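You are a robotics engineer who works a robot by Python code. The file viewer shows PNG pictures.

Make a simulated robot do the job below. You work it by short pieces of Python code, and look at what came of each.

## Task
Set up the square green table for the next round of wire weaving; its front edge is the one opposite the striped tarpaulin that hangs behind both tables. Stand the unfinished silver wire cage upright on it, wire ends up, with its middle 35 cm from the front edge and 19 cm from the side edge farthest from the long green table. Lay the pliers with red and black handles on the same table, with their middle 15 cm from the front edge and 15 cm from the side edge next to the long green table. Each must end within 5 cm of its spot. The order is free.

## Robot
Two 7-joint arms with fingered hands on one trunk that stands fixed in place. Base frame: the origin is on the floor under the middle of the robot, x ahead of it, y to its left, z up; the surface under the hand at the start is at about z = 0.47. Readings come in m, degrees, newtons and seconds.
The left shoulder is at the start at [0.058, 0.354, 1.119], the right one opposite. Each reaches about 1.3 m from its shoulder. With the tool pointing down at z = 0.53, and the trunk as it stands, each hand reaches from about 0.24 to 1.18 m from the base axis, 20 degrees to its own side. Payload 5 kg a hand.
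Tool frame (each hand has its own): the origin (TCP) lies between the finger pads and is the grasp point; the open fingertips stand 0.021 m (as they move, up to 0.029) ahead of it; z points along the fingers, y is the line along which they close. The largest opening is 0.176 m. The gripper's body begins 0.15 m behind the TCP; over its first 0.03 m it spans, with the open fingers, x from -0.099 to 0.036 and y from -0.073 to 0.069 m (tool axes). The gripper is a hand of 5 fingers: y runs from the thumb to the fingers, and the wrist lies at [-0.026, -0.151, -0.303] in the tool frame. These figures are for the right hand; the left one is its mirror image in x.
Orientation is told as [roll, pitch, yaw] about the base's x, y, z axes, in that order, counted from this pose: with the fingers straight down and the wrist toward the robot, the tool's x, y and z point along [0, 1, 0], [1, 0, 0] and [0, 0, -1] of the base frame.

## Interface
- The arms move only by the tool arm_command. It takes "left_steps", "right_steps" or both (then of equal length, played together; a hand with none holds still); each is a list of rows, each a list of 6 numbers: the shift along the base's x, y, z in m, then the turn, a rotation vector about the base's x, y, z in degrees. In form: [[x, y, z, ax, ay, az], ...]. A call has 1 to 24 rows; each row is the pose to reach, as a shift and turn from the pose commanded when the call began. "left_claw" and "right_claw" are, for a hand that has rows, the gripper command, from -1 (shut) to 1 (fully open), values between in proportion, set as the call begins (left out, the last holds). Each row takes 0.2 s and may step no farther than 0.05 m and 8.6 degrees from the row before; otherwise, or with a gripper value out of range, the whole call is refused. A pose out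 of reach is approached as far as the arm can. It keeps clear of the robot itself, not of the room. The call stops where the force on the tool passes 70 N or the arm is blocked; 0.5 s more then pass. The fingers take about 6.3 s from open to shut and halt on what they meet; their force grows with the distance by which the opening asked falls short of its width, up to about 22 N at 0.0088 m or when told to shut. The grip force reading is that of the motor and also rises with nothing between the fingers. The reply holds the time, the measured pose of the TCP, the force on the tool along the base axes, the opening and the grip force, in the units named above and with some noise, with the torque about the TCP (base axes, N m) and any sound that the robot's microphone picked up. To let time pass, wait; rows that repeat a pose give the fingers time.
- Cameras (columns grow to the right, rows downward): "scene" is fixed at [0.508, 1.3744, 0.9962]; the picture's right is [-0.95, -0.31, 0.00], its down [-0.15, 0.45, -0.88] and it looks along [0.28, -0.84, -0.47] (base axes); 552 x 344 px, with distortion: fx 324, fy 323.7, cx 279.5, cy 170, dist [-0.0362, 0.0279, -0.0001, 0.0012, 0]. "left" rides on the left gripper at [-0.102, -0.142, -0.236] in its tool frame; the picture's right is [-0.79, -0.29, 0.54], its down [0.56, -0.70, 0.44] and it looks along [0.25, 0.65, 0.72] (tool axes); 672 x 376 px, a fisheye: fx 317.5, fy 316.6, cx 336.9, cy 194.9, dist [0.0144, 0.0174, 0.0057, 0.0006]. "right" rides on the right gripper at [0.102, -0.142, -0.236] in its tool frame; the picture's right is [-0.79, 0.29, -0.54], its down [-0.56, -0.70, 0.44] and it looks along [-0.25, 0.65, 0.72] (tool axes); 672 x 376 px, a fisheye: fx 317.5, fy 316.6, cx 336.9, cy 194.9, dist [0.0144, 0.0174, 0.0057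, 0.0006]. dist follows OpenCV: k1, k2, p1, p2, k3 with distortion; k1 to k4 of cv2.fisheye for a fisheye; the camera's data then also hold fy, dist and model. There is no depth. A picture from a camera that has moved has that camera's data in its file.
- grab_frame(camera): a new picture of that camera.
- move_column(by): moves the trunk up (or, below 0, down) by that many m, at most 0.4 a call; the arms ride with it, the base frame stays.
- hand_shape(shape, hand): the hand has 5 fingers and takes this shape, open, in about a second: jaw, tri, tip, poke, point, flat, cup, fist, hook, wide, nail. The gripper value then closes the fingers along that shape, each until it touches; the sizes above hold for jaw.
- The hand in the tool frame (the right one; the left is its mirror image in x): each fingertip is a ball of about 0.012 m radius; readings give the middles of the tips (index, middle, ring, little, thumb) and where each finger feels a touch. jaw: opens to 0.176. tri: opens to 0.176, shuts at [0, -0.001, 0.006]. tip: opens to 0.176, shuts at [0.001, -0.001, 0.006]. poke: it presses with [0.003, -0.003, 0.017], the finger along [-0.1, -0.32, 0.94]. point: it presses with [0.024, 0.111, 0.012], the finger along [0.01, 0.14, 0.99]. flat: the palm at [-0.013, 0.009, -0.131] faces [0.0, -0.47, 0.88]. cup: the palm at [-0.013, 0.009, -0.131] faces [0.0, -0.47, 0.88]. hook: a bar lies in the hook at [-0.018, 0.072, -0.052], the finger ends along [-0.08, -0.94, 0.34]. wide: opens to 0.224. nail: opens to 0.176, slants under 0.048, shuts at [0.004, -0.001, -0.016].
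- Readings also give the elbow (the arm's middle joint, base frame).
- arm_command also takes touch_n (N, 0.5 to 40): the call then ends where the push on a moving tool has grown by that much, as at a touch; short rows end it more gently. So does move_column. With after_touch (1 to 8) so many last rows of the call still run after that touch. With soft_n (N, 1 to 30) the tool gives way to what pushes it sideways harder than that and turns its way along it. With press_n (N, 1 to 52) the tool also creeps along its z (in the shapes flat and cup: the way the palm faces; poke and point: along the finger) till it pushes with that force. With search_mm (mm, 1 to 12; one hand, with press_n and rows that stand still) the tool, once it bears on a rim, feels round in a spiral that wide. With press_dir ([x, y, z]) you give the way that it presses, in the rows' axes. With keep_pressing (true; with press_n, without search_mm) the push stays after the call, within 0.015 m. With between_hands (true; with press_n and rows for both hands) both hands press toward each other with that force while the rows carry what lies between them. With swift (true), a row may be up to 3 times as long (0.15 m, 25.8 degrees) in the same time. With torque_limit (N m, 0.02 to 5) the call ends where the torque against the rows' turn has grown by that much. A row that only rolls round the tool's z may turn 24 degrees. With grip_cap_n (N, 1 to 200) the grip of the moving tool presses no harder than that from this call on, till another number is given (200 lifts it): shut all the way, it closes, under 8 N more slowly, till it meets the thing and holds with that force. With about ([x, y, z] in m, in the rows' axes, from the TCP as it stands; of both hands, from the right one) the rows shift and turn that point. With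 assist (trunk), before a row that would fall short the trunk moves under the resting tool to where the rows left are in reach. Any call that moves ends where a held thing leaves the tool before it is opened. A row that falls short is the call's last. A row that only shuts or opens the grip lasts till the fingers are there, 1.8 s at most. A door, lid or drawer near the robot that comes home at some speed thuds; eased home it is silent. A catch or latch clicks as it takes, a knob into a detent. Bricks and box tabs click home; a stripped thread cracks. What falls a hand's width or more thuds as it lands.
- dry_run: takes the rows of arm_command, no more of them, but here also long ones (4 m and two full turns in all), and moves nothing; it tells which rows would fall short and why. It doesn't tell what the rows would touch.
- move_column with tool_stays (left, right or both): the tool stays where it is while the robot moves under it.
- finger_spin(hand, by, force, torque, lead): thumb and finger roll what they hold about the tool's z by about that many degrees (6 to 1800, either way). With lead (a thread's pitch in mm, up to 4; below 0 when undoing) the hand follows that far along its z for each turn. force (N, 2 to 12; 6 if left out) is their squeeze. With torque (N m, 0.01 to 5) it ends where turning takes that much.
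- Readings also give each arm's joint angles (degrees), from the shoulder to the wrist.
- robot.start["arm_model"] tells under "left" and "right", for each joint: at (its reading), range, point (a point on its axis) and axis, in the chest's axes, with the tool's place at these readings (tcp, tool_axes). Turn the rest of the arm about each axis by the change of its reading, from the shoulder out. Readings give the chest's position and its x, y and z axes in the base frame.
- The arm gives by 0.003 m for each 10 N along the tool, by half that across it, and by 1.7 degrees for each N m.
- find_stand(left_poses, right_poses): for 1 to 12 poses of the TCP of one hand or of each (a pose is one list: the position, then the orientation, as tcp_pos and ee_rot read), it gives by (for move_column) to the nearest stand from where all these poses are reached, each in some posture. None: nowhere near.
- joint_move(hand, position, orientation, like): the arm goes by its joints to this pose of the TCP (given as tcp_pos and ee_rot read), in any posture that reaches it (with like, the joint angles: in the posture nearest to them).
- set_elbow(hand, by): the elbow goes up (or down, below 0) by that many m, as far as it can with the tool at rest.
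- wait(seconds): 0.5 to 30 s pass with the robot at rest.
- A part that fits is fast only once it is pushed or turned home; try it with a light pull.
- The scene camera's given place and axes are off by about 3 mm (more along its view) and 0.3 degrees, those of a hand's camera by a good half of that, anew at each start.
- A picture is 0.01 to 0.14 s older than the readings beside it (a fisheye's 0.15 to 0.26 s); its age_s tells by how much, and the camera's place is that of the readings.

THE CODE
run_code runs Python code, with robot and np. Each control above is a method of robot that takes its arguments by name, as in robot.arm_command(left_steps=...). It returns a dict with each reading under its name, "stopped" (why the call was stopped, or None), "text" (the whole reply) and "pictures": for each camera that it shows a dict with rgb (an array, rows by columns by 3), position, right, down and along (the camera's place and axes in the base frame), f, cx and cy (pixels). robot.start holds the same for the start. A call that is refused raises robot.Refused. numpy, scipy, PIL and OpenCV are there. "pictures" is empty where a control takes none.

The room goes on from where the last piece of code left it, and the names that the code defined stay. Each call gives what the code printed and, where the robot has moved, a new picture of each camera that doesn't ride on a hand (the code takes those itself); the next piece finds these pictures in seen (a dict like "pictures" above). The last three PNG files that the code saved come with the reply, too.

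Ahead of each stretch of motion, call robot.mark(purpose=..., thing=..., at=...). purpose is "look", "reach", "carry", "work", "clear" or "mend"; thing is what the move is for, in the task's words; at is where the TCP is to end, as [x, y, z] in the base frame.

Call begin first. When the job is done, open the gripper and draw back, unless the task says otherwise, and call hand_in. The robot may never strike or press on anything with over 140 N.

Request:
begin()

```text
The code runs in /workdir/runs/start0.
t: 0.0
left_tcp_pos: [0.58, 0.7365, 0.8002]
left_ee_rot: [0.0, 0.0, 0.1]
left_contact_force: [0.1, 0.1, 0.8]
left_moment: [-0.03, 0.0, -0.01]
left_width: 0.1758
left_grip_force: 0.1
left_shape: jaw
left_fingertips: [[-0.0115, 0.1002, 0.0055], [0.019, 0.1001, 0.0071], [0.048, 0.101, 0.0001], [0.0749, 0.0985, -0.0328], [0.0001, -0.1018, 0.0044]]
left_joint angles: [-6.8, 57.5, 40.1, 120.5, 64.7, -85.2, 7.5]
left_elbow: [0.0209, 0.7862, 0.8711]
right_tcp_pos: [0.8271, 0.0231, 0.8271]
right_ee_rot: [0.0, 0.1, 0.0]
right_contact_force: [-0.6, 0.1, 1.3]
right_moment: [0.0, -0.02, -0.02]
right_width: 0.1757
right_grip_force: 0.0
right_shape: jaw
right_fingertips: [[0.0111, 0.0999, 0.0061], [-0.019, 0.1002, 0.007], [-0.0483, 0.1013, -0.0005], [-0.0751, 0.098, -0.032], [-0.0002, -0.1015, 0.004]]
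right_joint angles: [62.1, -2.8, -41.1, 95.9, 8.7, -109.4, 43.5]
right_elbow: [0.4748, -0.309, 0.8463]
trunk travel left (down, up): [-0.28, 0.521]
chest position: [0.0542, 0.0004, 1.1208]
chest axes: [[0.9863, -0.0002, -0.1651], [0.0001, 1.0, -0.0002], [0.1651, 0.0001, 0.9863]]
at 0 s; pictures: scene
```

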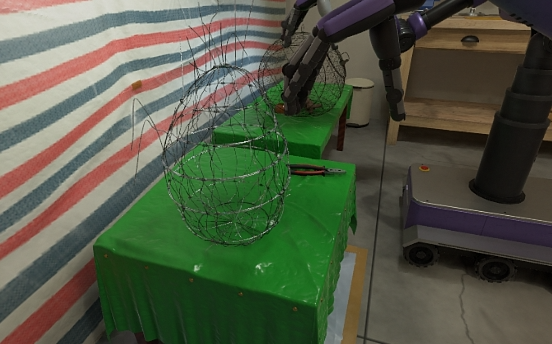

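```python
from PIL import Image
import cv2
print(robot.start.keys())
pics={}
for c in ['scene','left','right']:
    r=robot.grab_frame(camera=c)
    p=r['pictures'][c]; pics[c]=p
    print(c,{k:(v if k!='rgb' else v.shape) for k,v in p.items()})
    im=Image.fromarray(p['rgb']); im.resize((im.width*3,im.height*3) if c=='scene' else (im.width*2,im.height*2),Image.LANCZOS).save(f'{c}0.png')
print(robot.start['arm_model'])
```

```text
dict_keys(['stopped', 'text', 't', 'left_tcp_pos', 'left_ee_rot', 'left_contact_force', 'left_moment', 'left_width', 'left_grip_force', 'left_shape', 'left_fingertips', 'left_joint angles', 'left_elbow', 'right_tcp_pos', 'right_ee_rot', 'right_contact_force', 'right_moment', 'right_width', 'right_grip_force', 'right_shape', 'right_fingertips', 'right_joint angles', 'right_elbow', 'trunk travel left (down, up)', 'chest position', 'chest axes', 'pictures', 'arm_model'])
scene {'position': array([0.508 , 1.3744, 0.9962]), 'right': array([-0.9492, -0.3147,  0.    ]), 'down': array([-0.1491,  0.4499, -0.8806]), 'along': array([ 0.2771, -0.8358, -0.4739]), 'f': 324.0, 'cx': 279.5, 'cy': 170.0, 'fy': 323.7, 'dist': array([-0.0362,  0.0279, -0.0001,  0.0012,  0.    ]), 'model': 'radial', 'age_s': 0.025, 'rgb': (344, 552, 3)}
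left {'position': array([0.4399, 0.6327, 1.0361]), 'right': array([-0.2864, -0.7905, -0.5413]), 'down': array([-0.7046,  0.5566, -0.4402]), 'along': array([ 0.6493,  0.2553, -0.7164]), 'f': 317.5, 'cx': 336.9, 'cy': 194.9, 'fy': 316.6, 'dist': array([0.0144, 0.0174, 0.0057, 0.0006]), 'model': 'fisheye', 'age_s': 0.233, 'rgb': (376, 672, 3)}
right {'position': array([0.6841, 0.1258, 1.0618]), 'right': array([ 0.2879, -0.7909,  0.54  ]), 'down': array([-0.7035, -0.5572, -0.4412]), 'along': array([ 0.6498, -0.2528, -0.7168]), 'f': 317.5, 'cx': 336.9, 'cy': 194.9, 'fy': 316.6, 'dist': array([0.0144, 0.0174, 0.0057, 0.0006]), 'model': 'fisheye', 'age_s': 0.176, 'rgb': (376, 672, 3)}
{'left': {'at': [-6.76, 57.5, 40.07, 120.47, 64.7, -85.22, 7.5], 'range': [[-66.0, 170.0], [-23.0, 147.0], [-147.0, 147.0], [2.0, 144.0], [-164.0, 164.0], [-115.0, 115.0], [-172.0, 172.0]], 'point': [[0.0041, 0.2682, -0.0014], [0.0041, 0.3539, -0.0014], [-0.0043, 0.4803, -0.0814], [0.0063, 0.7877, -0.2512], [0.1278, 0.8018, -0.161], [0.3574, 0.7611, 0.0484], [0.3978, 0.7613, 0.011]], 'axis': [[0.0, -1.0, -0.0002], [0.9946, 0.0, -0.1035], [0.0556, -0.8435, 0.5343], [0.5735, -0.4111, -0.7086], [-0.7326, 0.1296, -0.6681], [-0.0863, -0.9915, -0.0978], [-0.7339, -0.0032, 0.6793]], 'slides': [False, False, False, False, False, False, False], 'tcp': [0.5595, 0.7359, -0.2228], 'tool_axes': [[-0.0024, 1.0, 0.0021], [0.9842, 0.002, 0.1773], [0.1773, 0.0025, -0.9842]]}, 'right': {'at': [62.11, -2.76, -41.14, 95.94, 8.72, -109.39, 43.49], 'range': [[-66.0, 170.0], [-23.0, 147.0], [-147.0, 147.0], [2.0, 144.0], [-164.0, 164.0], [-115.0, 115.0], [-172.0, 172.0]], 'point': [[0.0041, -0.2686, -0.0015], [0.0041, -0.3543, -0.0015], [0.1373, -0.3471, -0.0696], [0.4596, -0.3061, -0.2033], [0.5259, -0.2062, -0.1099],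 [0.5951, -0.003, 0.1183], [0.6355, -0.003, 0.081]], 'axis': [[0.0, -1.0, -0.0002], [-0.4552, 0.0001, -0.8904], [0.8894, 0.0482, -0.4546], [0.3317, -0.7523, 0.5692], [0.2209, 0.6486, 0.7284], [0.467, -0.726, 0.5048], [0.7343, 0.0003, -0.6788]], 'slides': [False, False, False, False, False, False, False], 'tcp': [0.7973, 0.0234, -0.1526], 'tool_axes': [[0.0003, 1.0, 0.0008], [0.984, -0.0004, 0.178], [0.178, 0.0007, -0.984]]}}
at 0 s; pictures: scene0.png, left0.png, right0.png
```

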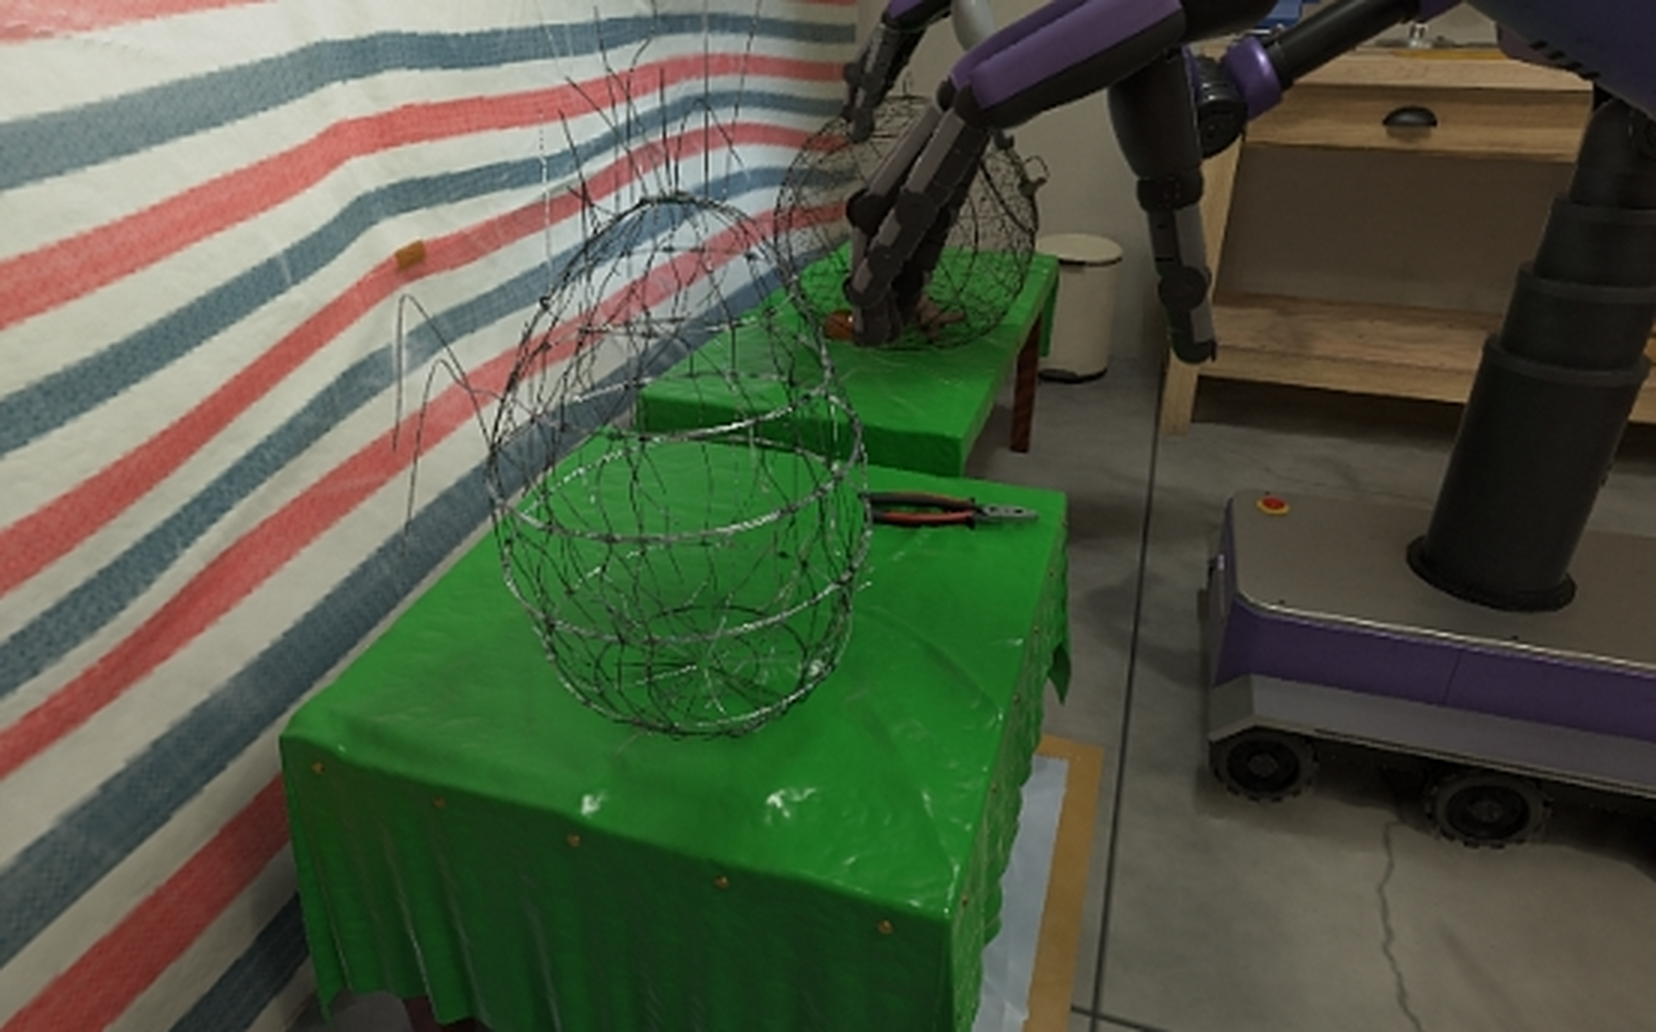

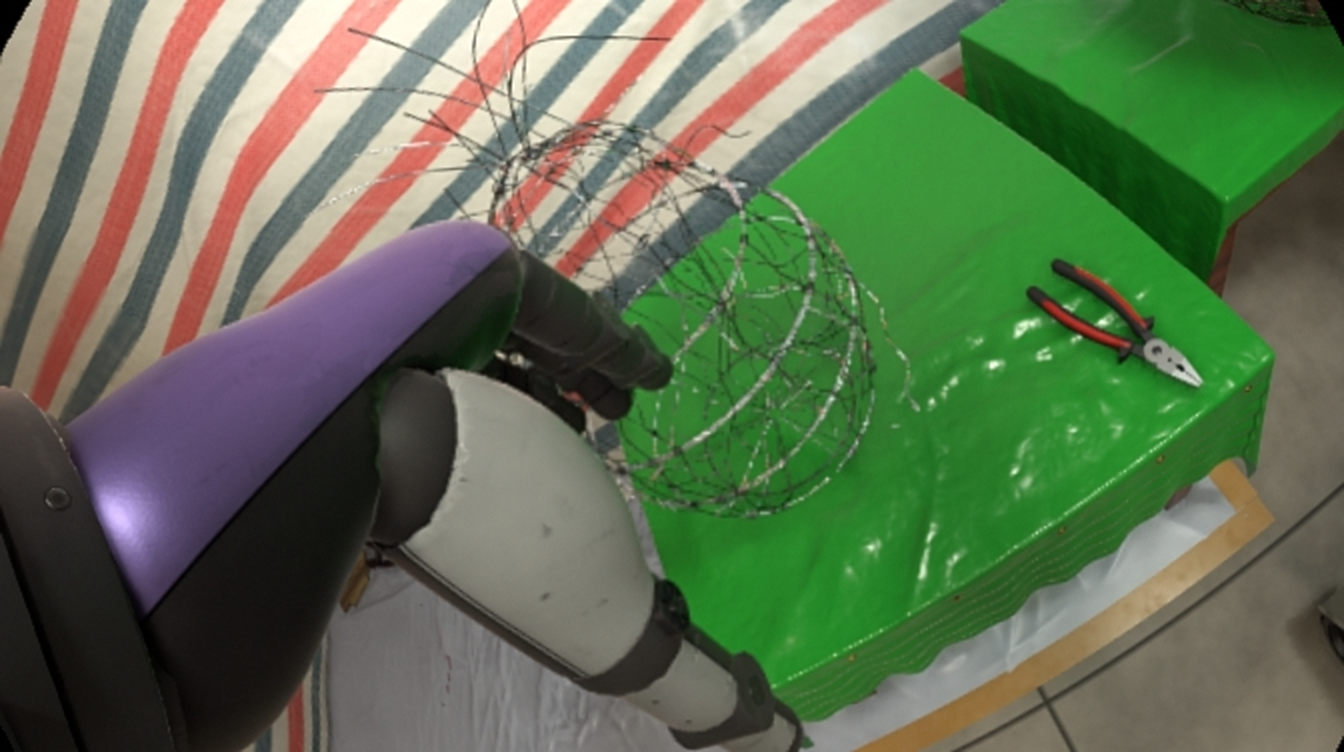

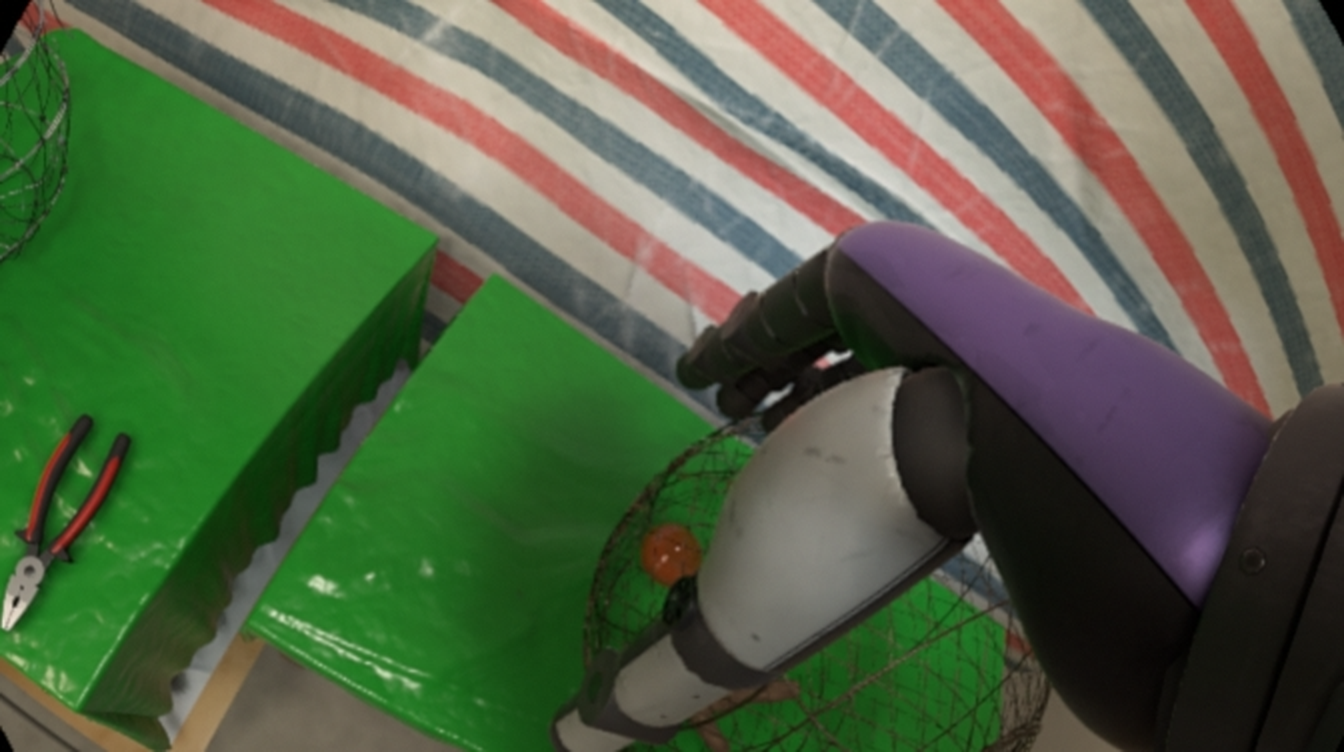

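```python
def ray(p,u,v):
    K=np.array([[p['f'],0,p['cx']],[0,p['fy'],p['cy']],[0,0,1]])
    pt=np.array([[[u,v]]],float)
    if p['model']=='fisheye': n=cv2.fisheye.undistortPoints(pt,K,np.array(p['dist'],float))[0,0]
    else: n=cv2.undistortPoints(pt,K,np.array(p['dist'],float))[0,0]
    d=n[0]*p['right']+n[1]*p['down']+p['along']
    return np.array(p['position']),d/np.linalg.norm(d)
def onz(p,u,v,z):
    o,d=ray(p,u,v); return o+d*(z-o[2])/d[2]
def tri(obs):
    A=np.zeros((3,3));b=np.zeros(3);R=[]
    for p,u,v in obs:
        o,d=ray(p,u,v);M=np.eye(3)-np.outer(d,d);A+=M;b+=M@o;R.append((o,M))
    X=np.linalg.solve(A,b)
    return X,[round(float(np.linalg.norm(M@(X-o))),4) for o,M in R]
def proj(p,X):
    X=np.atleast_2d(X).astype(float)-p['position']
    c=np.stack([X@p['right'],X@p['down'],X@p['along']],1)
    K=np.array([[p['f'],0,p['cx']],[0,p['fy'],p['cy']],[0,0,1]])
    if p['model']=='fisheye':
        r=np.hypot(c[:,0],c[:,1]);th=np.arctan2(r,c[:,2]);k=p['dist']
        td=th*(1+k[0]*th**2+k[1]*th**4+k[2]*th**6+k[3]*th**8)
        s=td/np.maximum(r,1e-9)
        return np.stack([p['f']*c[:,0]*s+p['cx'],p['fy']*c[:,1]*s+p['cy']],1)
    return cv2.projectPoints(c[None],np.zeros(3),np.zeros(3),K,np.array(p['dist'],float))[0][:,0]
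np.set_printoptions(precision=4,suppress=True)
S,L,R=pics['scene'],pics['left'],pics['right']
def s(u,v): return (S,(u+.5)/3-.5,(v+.5)/3-.5)
def l(u,v): return (L,(u+.5)/2-.5,(v+.5)/2-.5)
def r_(u,v): return (R,(u+.5)/2-.5,(v+.5)/2-.5)
print('front-right',tri([s(1064,494),l(1274,352),r_(78,708)]))
print('back-right',tri([l(916,69),r_(438,239),s(607,425)]))
print('long FL',tri([l(1226,199),r_(246,622),s(961,440)]))
print('long BL',tri([l(961,31),r_(494,275),s(640,392)]))
print('plier tip',tri([l(1200,384),r_(7,629),s(1037,515)]))
print('plier h1',tri([l(1056,264),r_(124,437)]))
print('plier h2',tri([l(1031,291),r_(86,419)]))
for z in (0.46,0.47,0.48):
    print(z,[onz(*o,z)[:2] for o in [s(1064,494),s(947,915),s(282,735),s(607,425),l(1274,352),l(916,69),l(770,690),r_(78,708),r_(438,239),r_(75,30)]])
```

```text
front-right (array([0.5806, 0.2803, 0.4477]), [0.0013, 0.0016, 0.0009])
back-right (array([1.2186, 0.2811, 0.4531]), [0.0063, 0.0045, 0.0029])
long FL (array([0.7283, 0.1929, 0.4649]), [0.0031, 0.0026, 0.0014])
long BL (array([1.2099, 0.1922, 0.4713]), [0.0041, 0.0049, 0.0016])
plier tip (array([0.6004, 0.3659, 0.4582]), [0.0023, 0.0022, 0.002])
plier h1 (array([0.7978, 0.3879, 0.4562]), [0.0016, 0.0016])
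plier h2 (array([0.7884, 0.4304, 0.456 ]), [0.0023, 0.0023])
0.46 [array([0.5785, 0.3026]), array([0.5776, 0.9399]), array([1.1342, 0.9418]), array([1.2101, 0.29  ]), array([0.578 , 0.2894]), array([1.2126, 0.2907]), array([0.5743, 0.8629]), array([0.583 , 0.2763]), array([1.2096, 0.2751]), array([1.1397, 0.8949])]
0.47 [array([0.5772, 0.3226]), array([0.5763, 0.9481]), array([1.1225, 0.9499]), array([1.197 , 0.3102]), array([0.5756, 0.2953]), array([1.1992, 0.2966]), array([0.572 , 0.8589]), array([0.5847, 0.2738]), array([1.2008, 0.2726]), array([1.1321, 0.8821])]
0.48 [array([0.5758, 0.3426]), array([0.575 , 0.9562]), array([1.1108, 0.958 ]), array([1.1839, 0.3305]), array([0.5732, 0.3013]), array([1.1858, 0.3026]), array([0.5696, 0.8549]), array([0.5863, 0.2713]), array([1.1921, 0.2701]), array([1.1246, 0.8694])]
at 0 s; pictures: none, as the robot has not moved
```

```python
z=0.45
print([onz(*o,z)[:2] for o in [s(1064,494),s(947,915),s(282,735),s(607,425),l(1274,352),l(916,69),l(770,690),r_(78,708),r_(438,239),r_(75,30)]])
def ortho(p,z,x0=0.45,x1=1.35,y0=0.1,y1=1.05,res=0.001,grid=True):
    xs=np.arange(x1,x0,-res);ys=np.arange(y1,y0,-res)
    X,Y=np.meshgrid(xs,ys,indexing='ij')
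    uv=proj(p,np.stack([X.ravel(),Y.ravel(),np.full(X.size,z)],1)).reshape(*X.shape,2).astype(np.float32)
    im=cv2.remap(p['rgb'],uv[...,0],uv[...,1],cv2.INTER_CUBIC)
    im=np.ascontiguousarray(im)
    if grid:
        for x in np.arange(np.ceil(x0*10)/10,x1,0.1):
            for y in np.arange(np.ceil(y0*10)/10,y1,0.1):
                c=(int((y1-y)/res),int((x1-x)/res));cv2.drawMarker(im,c,(255,255,0),cv2.MARKER_CROSS,6,1)
            cv2.putText(im,f'{x:.1f}',(0,int((x1-x)/res)),0,0.45,(255,255,0))
        for y in np.arange(np.ceil(y0*10)/10,y1,0.1): cv2.putText(im,f'{y:.1f}',(int((y1-y)/res)-10,12),0,0.45,(255,255,0))
    return im
for n,p in pics.items(): Image.fromarray(ortho(p,0.45)).save(f'o_{n}.png')
```

```text
[array([0.5798, 0.2826]), array([0.5789, 0.9318]), array([1.1459, 0.9338]), array([1.2232, 0.2698]), array([0.5804, 0.2834]), array([1.226 , 0.2848]), array([0.5766, 0.8669]), array([0.5813, 0.2788]), array([1.2183, 0.2776]), array([1.1473, 0.9077])]
at 0 s; pictures: o_scene.png, o_left.png, o_right.png
```

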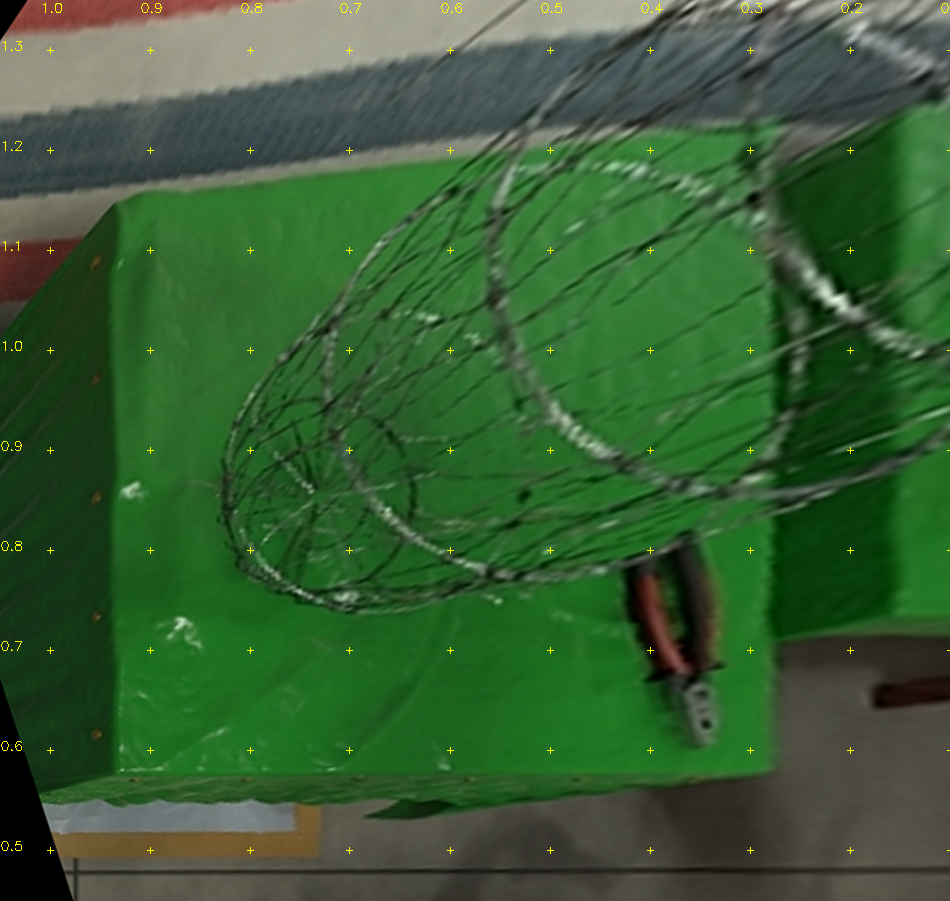

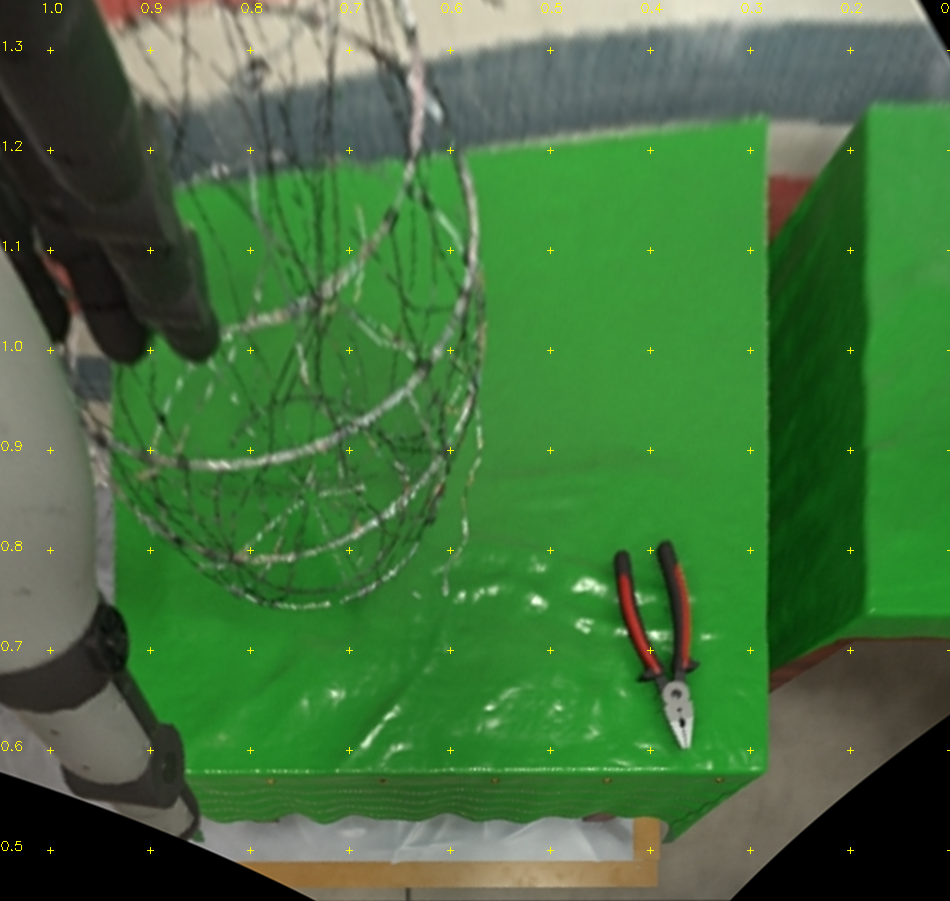

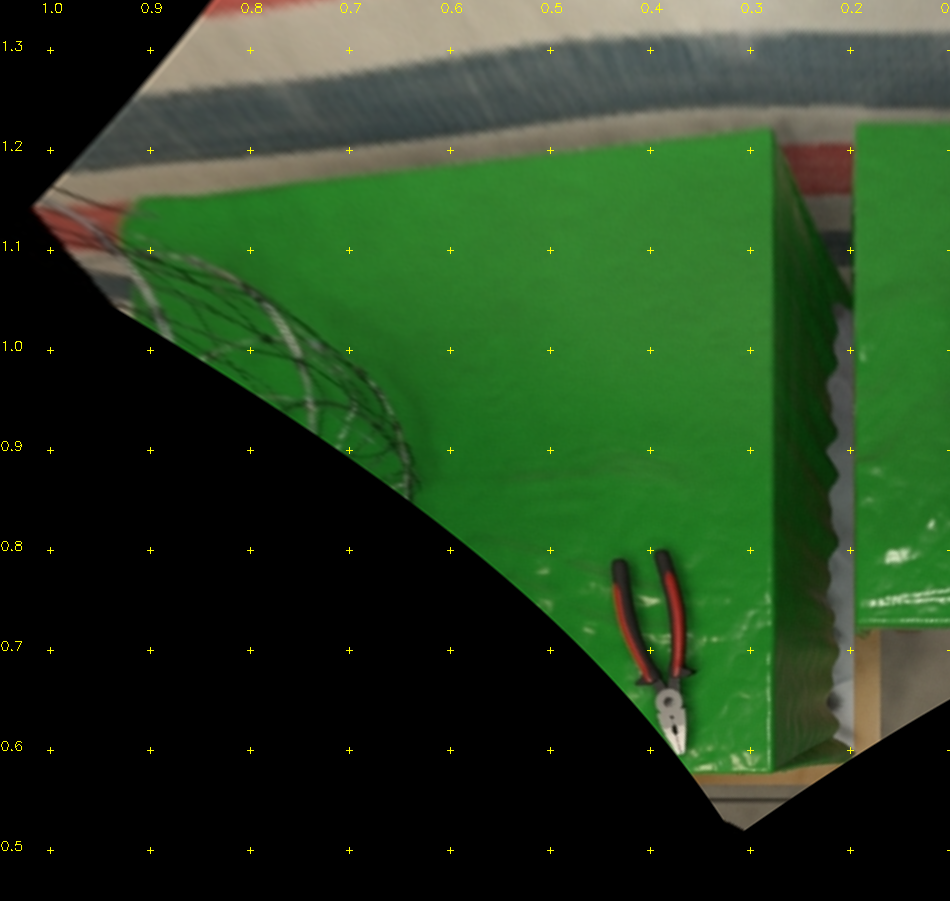

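```python
def avg(c,n=6):
    ps=[robot.grab_frame(camera=c)['pictures'][c] for _ in range(n)]
    p=dict(ps[-1]); p['rgb']=np.mean([q['rgb'].astype(float) for q in ps],0).round().astype(np.uint8)
    for k in ('position','right','down','along'): p[k]=np.mean([q[k] for q in ps],0)
    return p
S=avg('scene');L=avg('left');R=avg('right')
def crop(p,u0,v0,u1,v1,k,name,pts=None,gamma=0.8,lines=None):
    im=Image.fromarray((255*(p['rgb']/255.)**gamma).astype(np.uint8)).crop((u0,v0,u1,v1)).resize(((u1-u0)*k,(v1-v0)*k),Image.LANCZOS)
    im=np.array(im)
    for u in range((u0//20+1)*20,u1,20): cv2.putText(im,str(u),(int((u-u0+.5)*k)-12,14),0,0.45,(0,0,255)); cv2.line(im,(int((u-u0+.5)*k),16),(int((u-u0+.5)*k),24),(0,0,255))
    for v in range((v0//20+1)*20,v1,20): cv2.putText(im,str(v),(10,int((v-v0+.5)*k)+4),0,0.45,(0,0,255)); cv2.line(im,(0,int((v-v0+.5)*k)),(8,int((v-v0+.5)*k)),(0,0,255))
    if pts is not None:
        for u,v in proj(p,pts):
            if abs(u)<5000 and abs(v)<5000: cv2.circle(im,(int((u-u0+.5)*k),int((v-v0+.5)*k)),2,(255,0,255),-1)
    Image.fromarray(im).save(name)
crop(S,120,0,310,140,8,'a.png');crop(S,120,120,310,260,8,'b.png');crop(L,145,0,470,270,5,'c.png')
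```

```text
at 0 s; pictures: a.png, b.png, c.png
```

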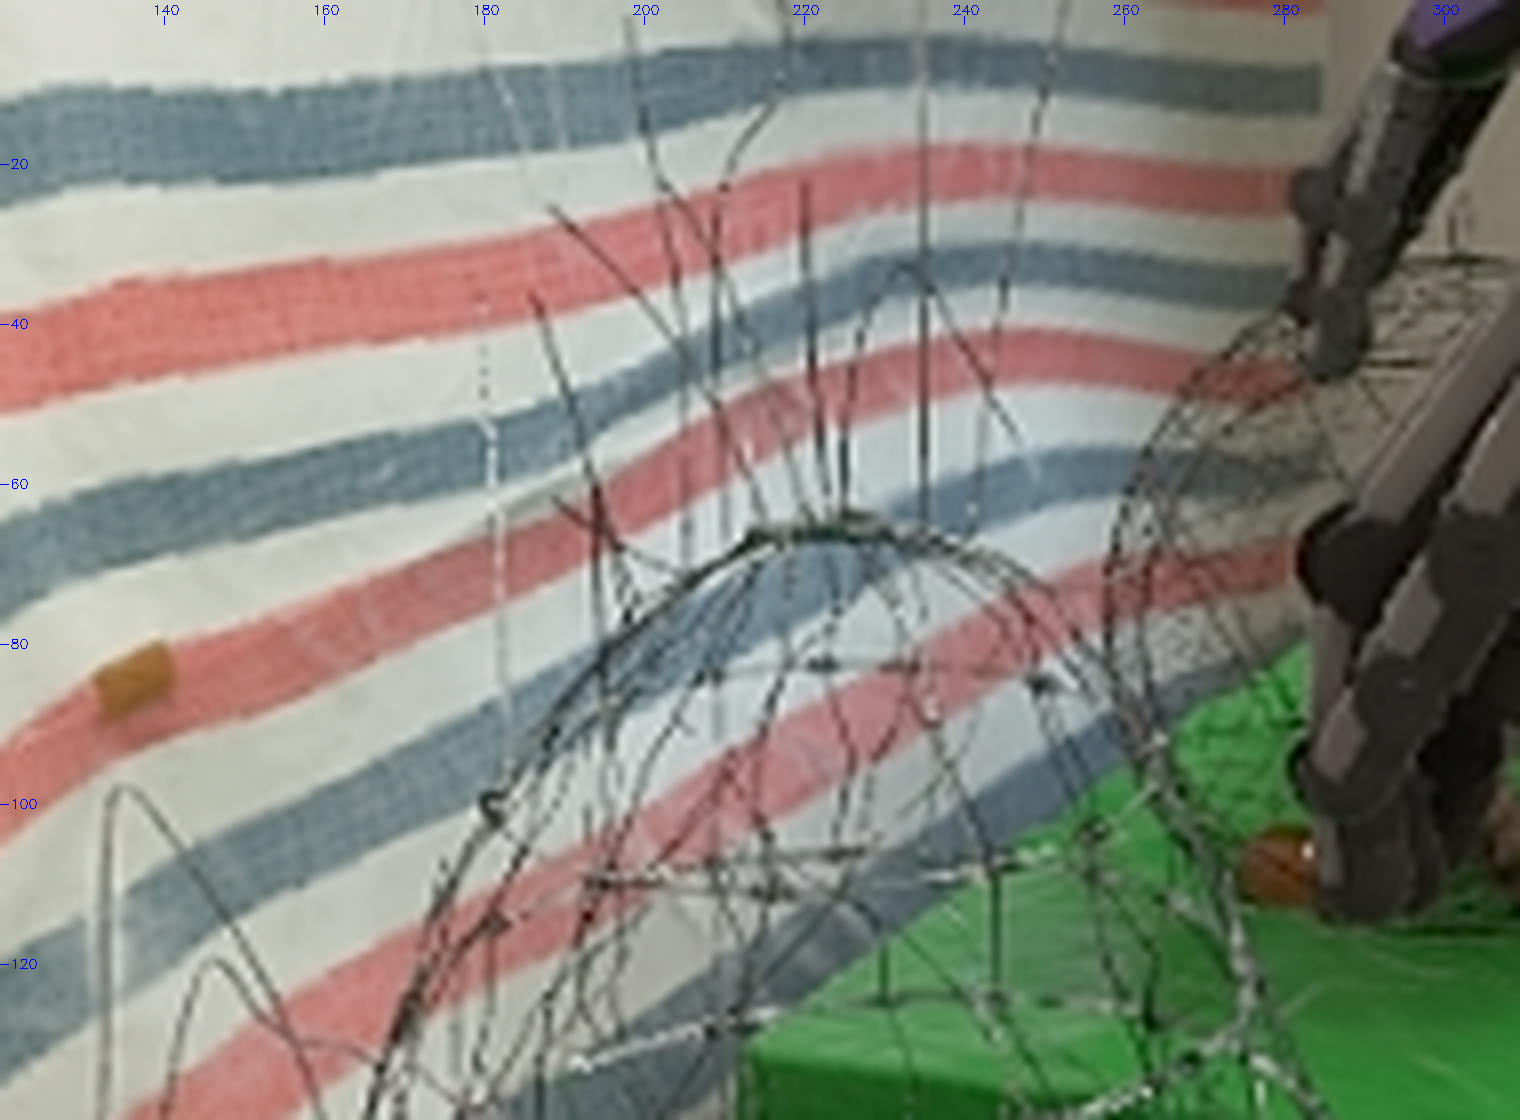

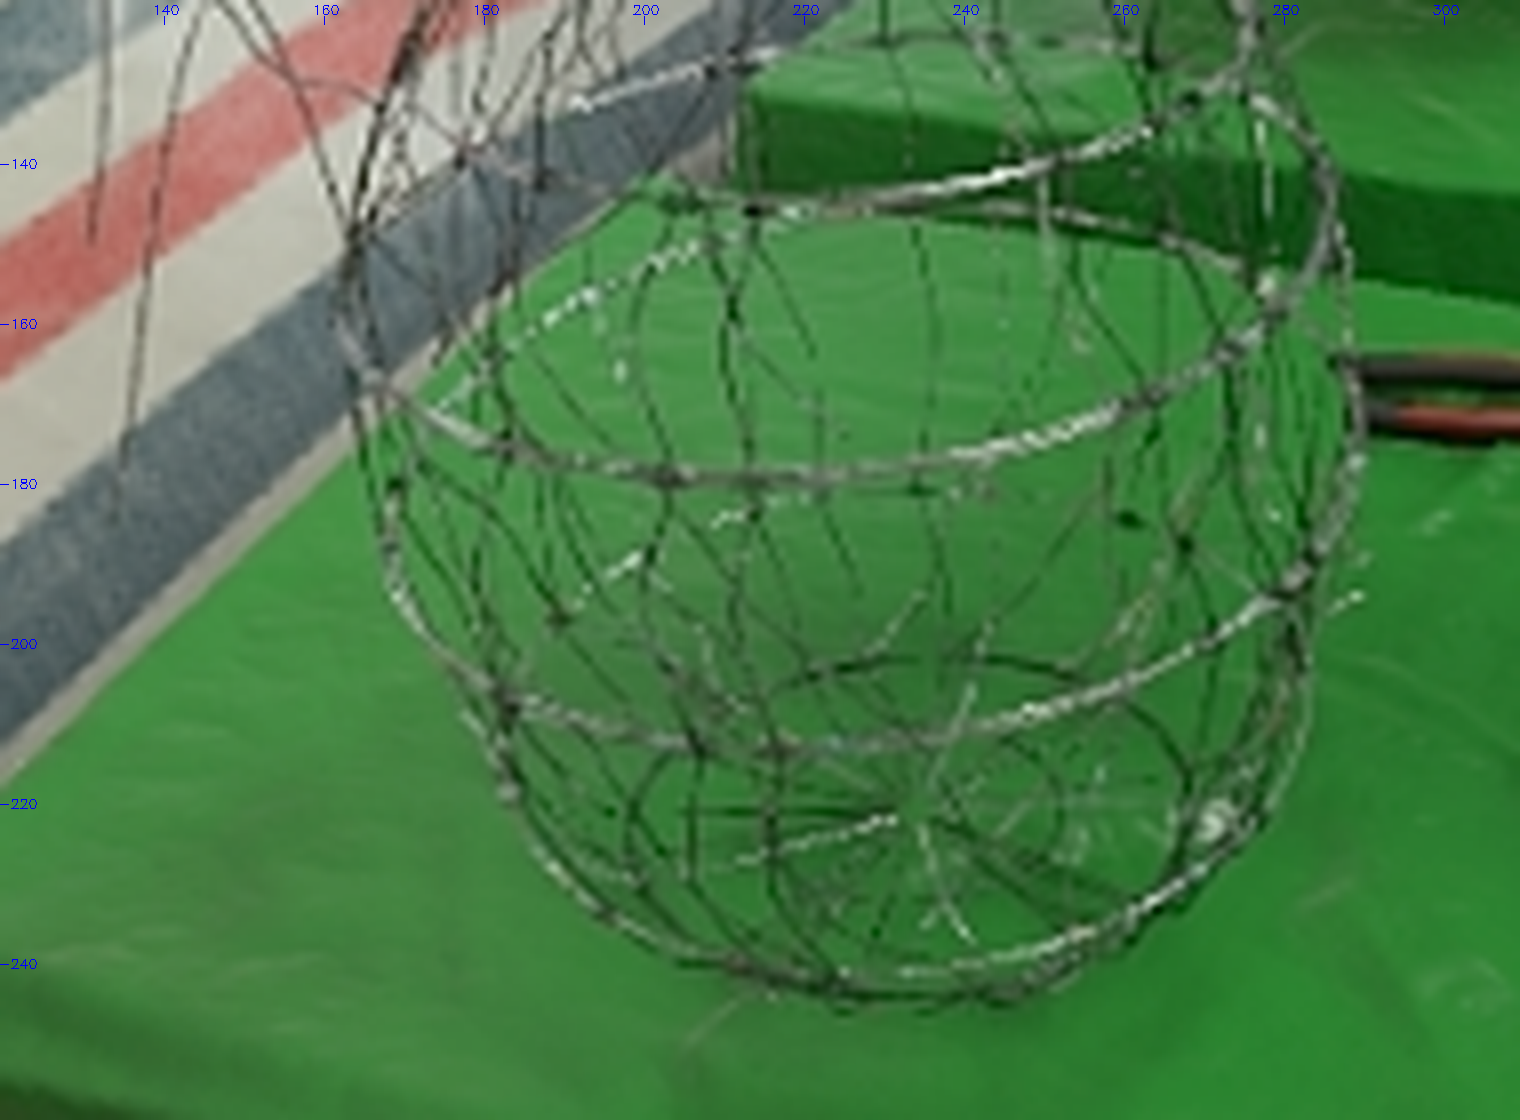

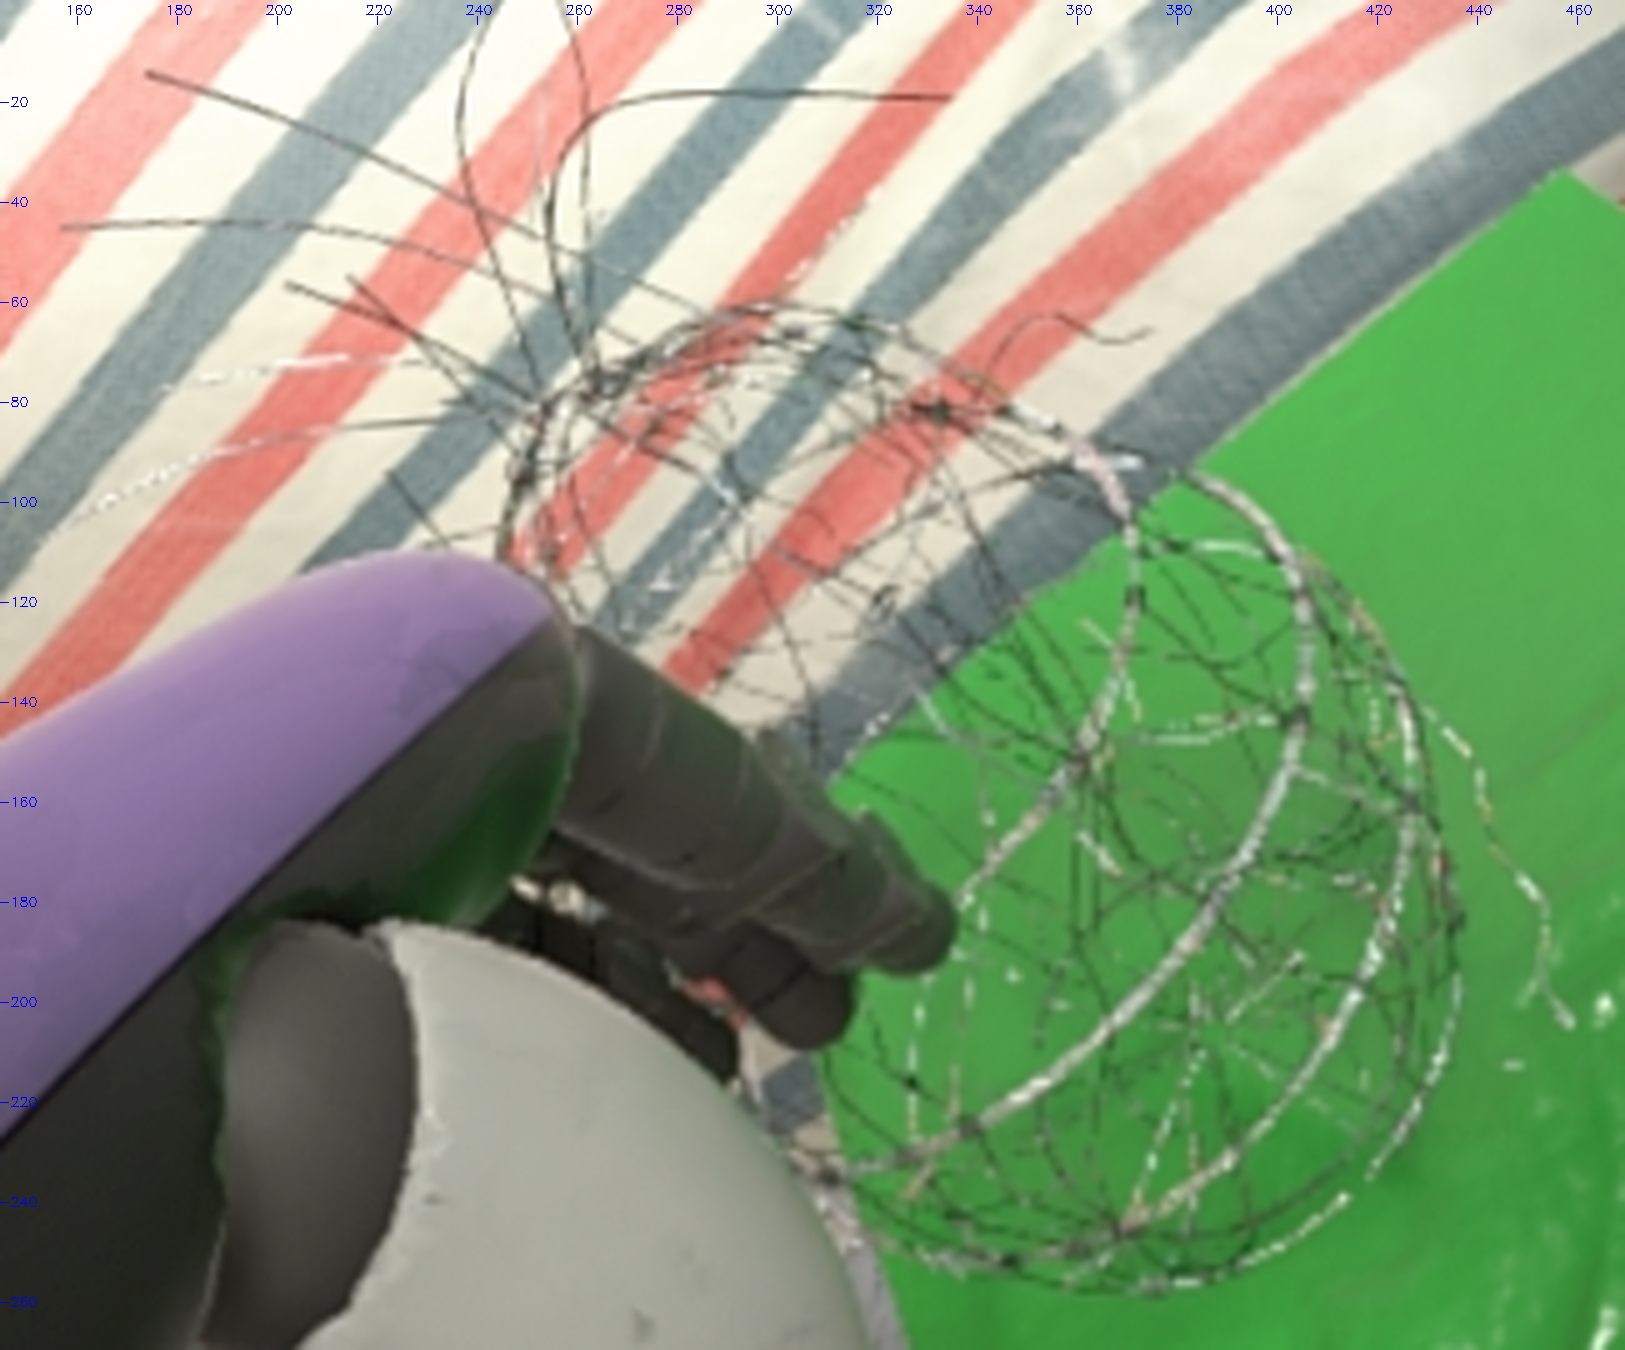

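```python
print('hub',tri([(S,234,221),(L,387,207)]))
print('apex',tri([(S,225,65),(L,256,81)]))
C=np.array([0.855,0.738])
def rz(p,u,v,C=C):
    o,d=ray(p,u,v);t=(C-o[:2])@d[:2]/(d[:2]@d[:2]);X=o+t*d;return round(float(np.linalg.norm(X[:2]-C)),3),round(float(X[2]),3)
print([rz(S,*q) for q in [(214,66),(205,73),(195,82),(181,101),(172,122),(164,148),(163,165),(168,192),(183,220),(134,98),(131,150),(135,180),(198,2)]])
print([rz(S,*q) for q in [(237,67),(250,76),(263,92),(273,112),(277,130),(286,145),(289,172),(283,205),(275,225),(252,0)]])
print([rz(L,*q) for q in [(265,74),(282,64),(300,60),(325,66),(350,81),(385,95),(410,115),(428,145),(436,190),(174,14),(334,19),(375,65),(458,204)]])
print([rz(L,*q) for q in [(252,85),(246,108),(296,222),(315,245)]])
from scipy.optimize import least_squares
def fitring(obs,x0):
    def res(x):
        out=[]
        for p,u,v in obs:
            o,d=ray(p,u,v);n=np.array([x[4],x[5],1]);c=x[:3]
            X=o+d*((c-o)@n)/(d@n);out.append(np.linalg.norm(X-c)-x[3])
        return np.r_[out,0.01*x[4:6]]
    f=least_squares(res,x0);return f.x,np.abs(f.fun).max()
print('mid ring',fitring([(S,*q) for q in [(166,167),(180,175),(203,179),(230,178),(260,171),(278,159),(286,146),(277,132),(245,125),(212,128),(192,133),(177,140)]]+[(L,*q) for q in [(385,95),(402,110),(406,135),(400,160),(383,188),(355,215),(328,231),(308,234)]],[0.855,0.738,0.64,0.135,0,0]))
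print('low ring',fitring([(S,*q) for q in [(169,193),(183,207),(205,212),(230,212),(255,207),(280,194),(289,175),(277,154),(250,146),(215,149),(193,156),(175,170)]]+[(L,*q) for q in [(425,138),(427,160),(420,190),(405,217),(385,236),(370,245),(345,252)]],[0.855,0.738,0.56,0.135,0,0]))
print('base ring',fitring([(S,*q) for q in [(198,222),(205,211),(220,204),(240,201.5),(258,205),(268,217)]]+[(S,240,244.3)],[0.855,0.738,0.455,0.09,0,0]))
print([onz(S,*q,0.453)[:2] for q in [(198,222),(205,211),(220,204),(240,201.5),(258,205),(268,217)]])
```

```text
hub (array([0.8487, 0.7396, 0.4559]), [0.0005, 0.0005])
apex (array([0.8429, 0.7367, 0.8708]), [0.0032, 0.0032])
[(0.011, 0.866), (0.031, 0.852), (0.054, 0.835), (0.089, 0.797), (0.114, 0.753), (0.141, 0.696), (0.149, 0.656), (0.15, 0.583), (0.127, 0.49), (0.18, 0.818), (0.208, 0.711), (0.214, 0.64), (0.031, 0.988)]
[(0.038, 0.862), (0.065, 0.843), (0.092, 0.808), (0.114, 0.762), (0.123, 0.719), (0.145, 0.682), (0.153, 0.609), (0.138, 0.508), (0.117, 0.438), (0.075, 0.991)]
[(0.014, 0.867), (0.041, 0.861), (0.064, 0.848), (0.085, 0.816), (0.1, 0.771), (0.131, 0.716), (0.148, 0.655), (0.148, 0.562), (0.111, 0.393), (0.008, 1.016), (0.135, 0.872), (0.144, 0.777), (0.14, 0.293)]
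[(0.009, 0.87), (0.039, 0.854), (0.138, 0.664), (0.156, 0.6)]
mid ring (array([0.8523, 0.7452, 0.677 , 0.1464, 0.0399, 0.0331]), np.float64(0.0033293228434063127))
low ring (array([0.8495, 0.7405, 0.6025, 0.1515, 0.0153, 0.0779]), np.float64(0.003070395632745637))
base ring (array([ 0.508 ,  1.3744,  0.9962,  0.    , -0.    , -0.    ]), np.float64(2.435156730560787e-09))
[array([0.9426, 0.7713]), array([0.9505, 0.7197]), array([0.9261, 0.674 ]), array([0.8753, 0.6431]), array([0.8172, 0.6432]), array([0.769 , 0.6892])]
at 0 s; pictures: none, as the robot has not moved
```

```python
ims=[ortho(p,0.459,0.56,0.84,0.27,0.5,0.0004) for p in (L,R,S)]
Image.fromarray(np.hstack(ims)).save('a.png')
crop(S,280,150,360,190,16,'b.png')
from scipy.spatial.transform import Rotation as Rot
R0=np.array([[0,1,0],[1,0,0],[0,0,-1.]]).T
def Rtool(e): return Rot.from_euler('xyz',e,degrees=True).as_matrix()@R0
def eul(M): return Rot.from_matrix(M@R0.T).as_euler('xyz',degrees=True)
p0=np.array(robot.start['right_tcp_pos'])
d=np.array([0.71,0.39,0.55])-p0
print(robot.dry_run(right_steps=[[*(d*0.5),0,0,51],[*d,0,0,102],[*(d+[0,0,-0.075]),0,0,102],[*(d+[0.03,0.045,-0.075]),0,0,102]])['text'])
```

```text
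right hand would fall short: row 2, 3, 4 (row 2: joint 2 at its end (1 is at the shoulder); short by 0.02 m and 4.0 degrees; no clear posture reaches the last pose from here; with assist the robot looks for a place from which the rows are in reach)
right fingertips at the last pose, as now bent (base frame): [[0.708, 0.531, 0.47], [0.737, 0.537, 0.469], [0.765, 0.544, 0.476], [0.792, 0.547, 0.508], [0.76, 0.336, 0.472]]
at 0 s; pictures: scene, a.png, b.png
```

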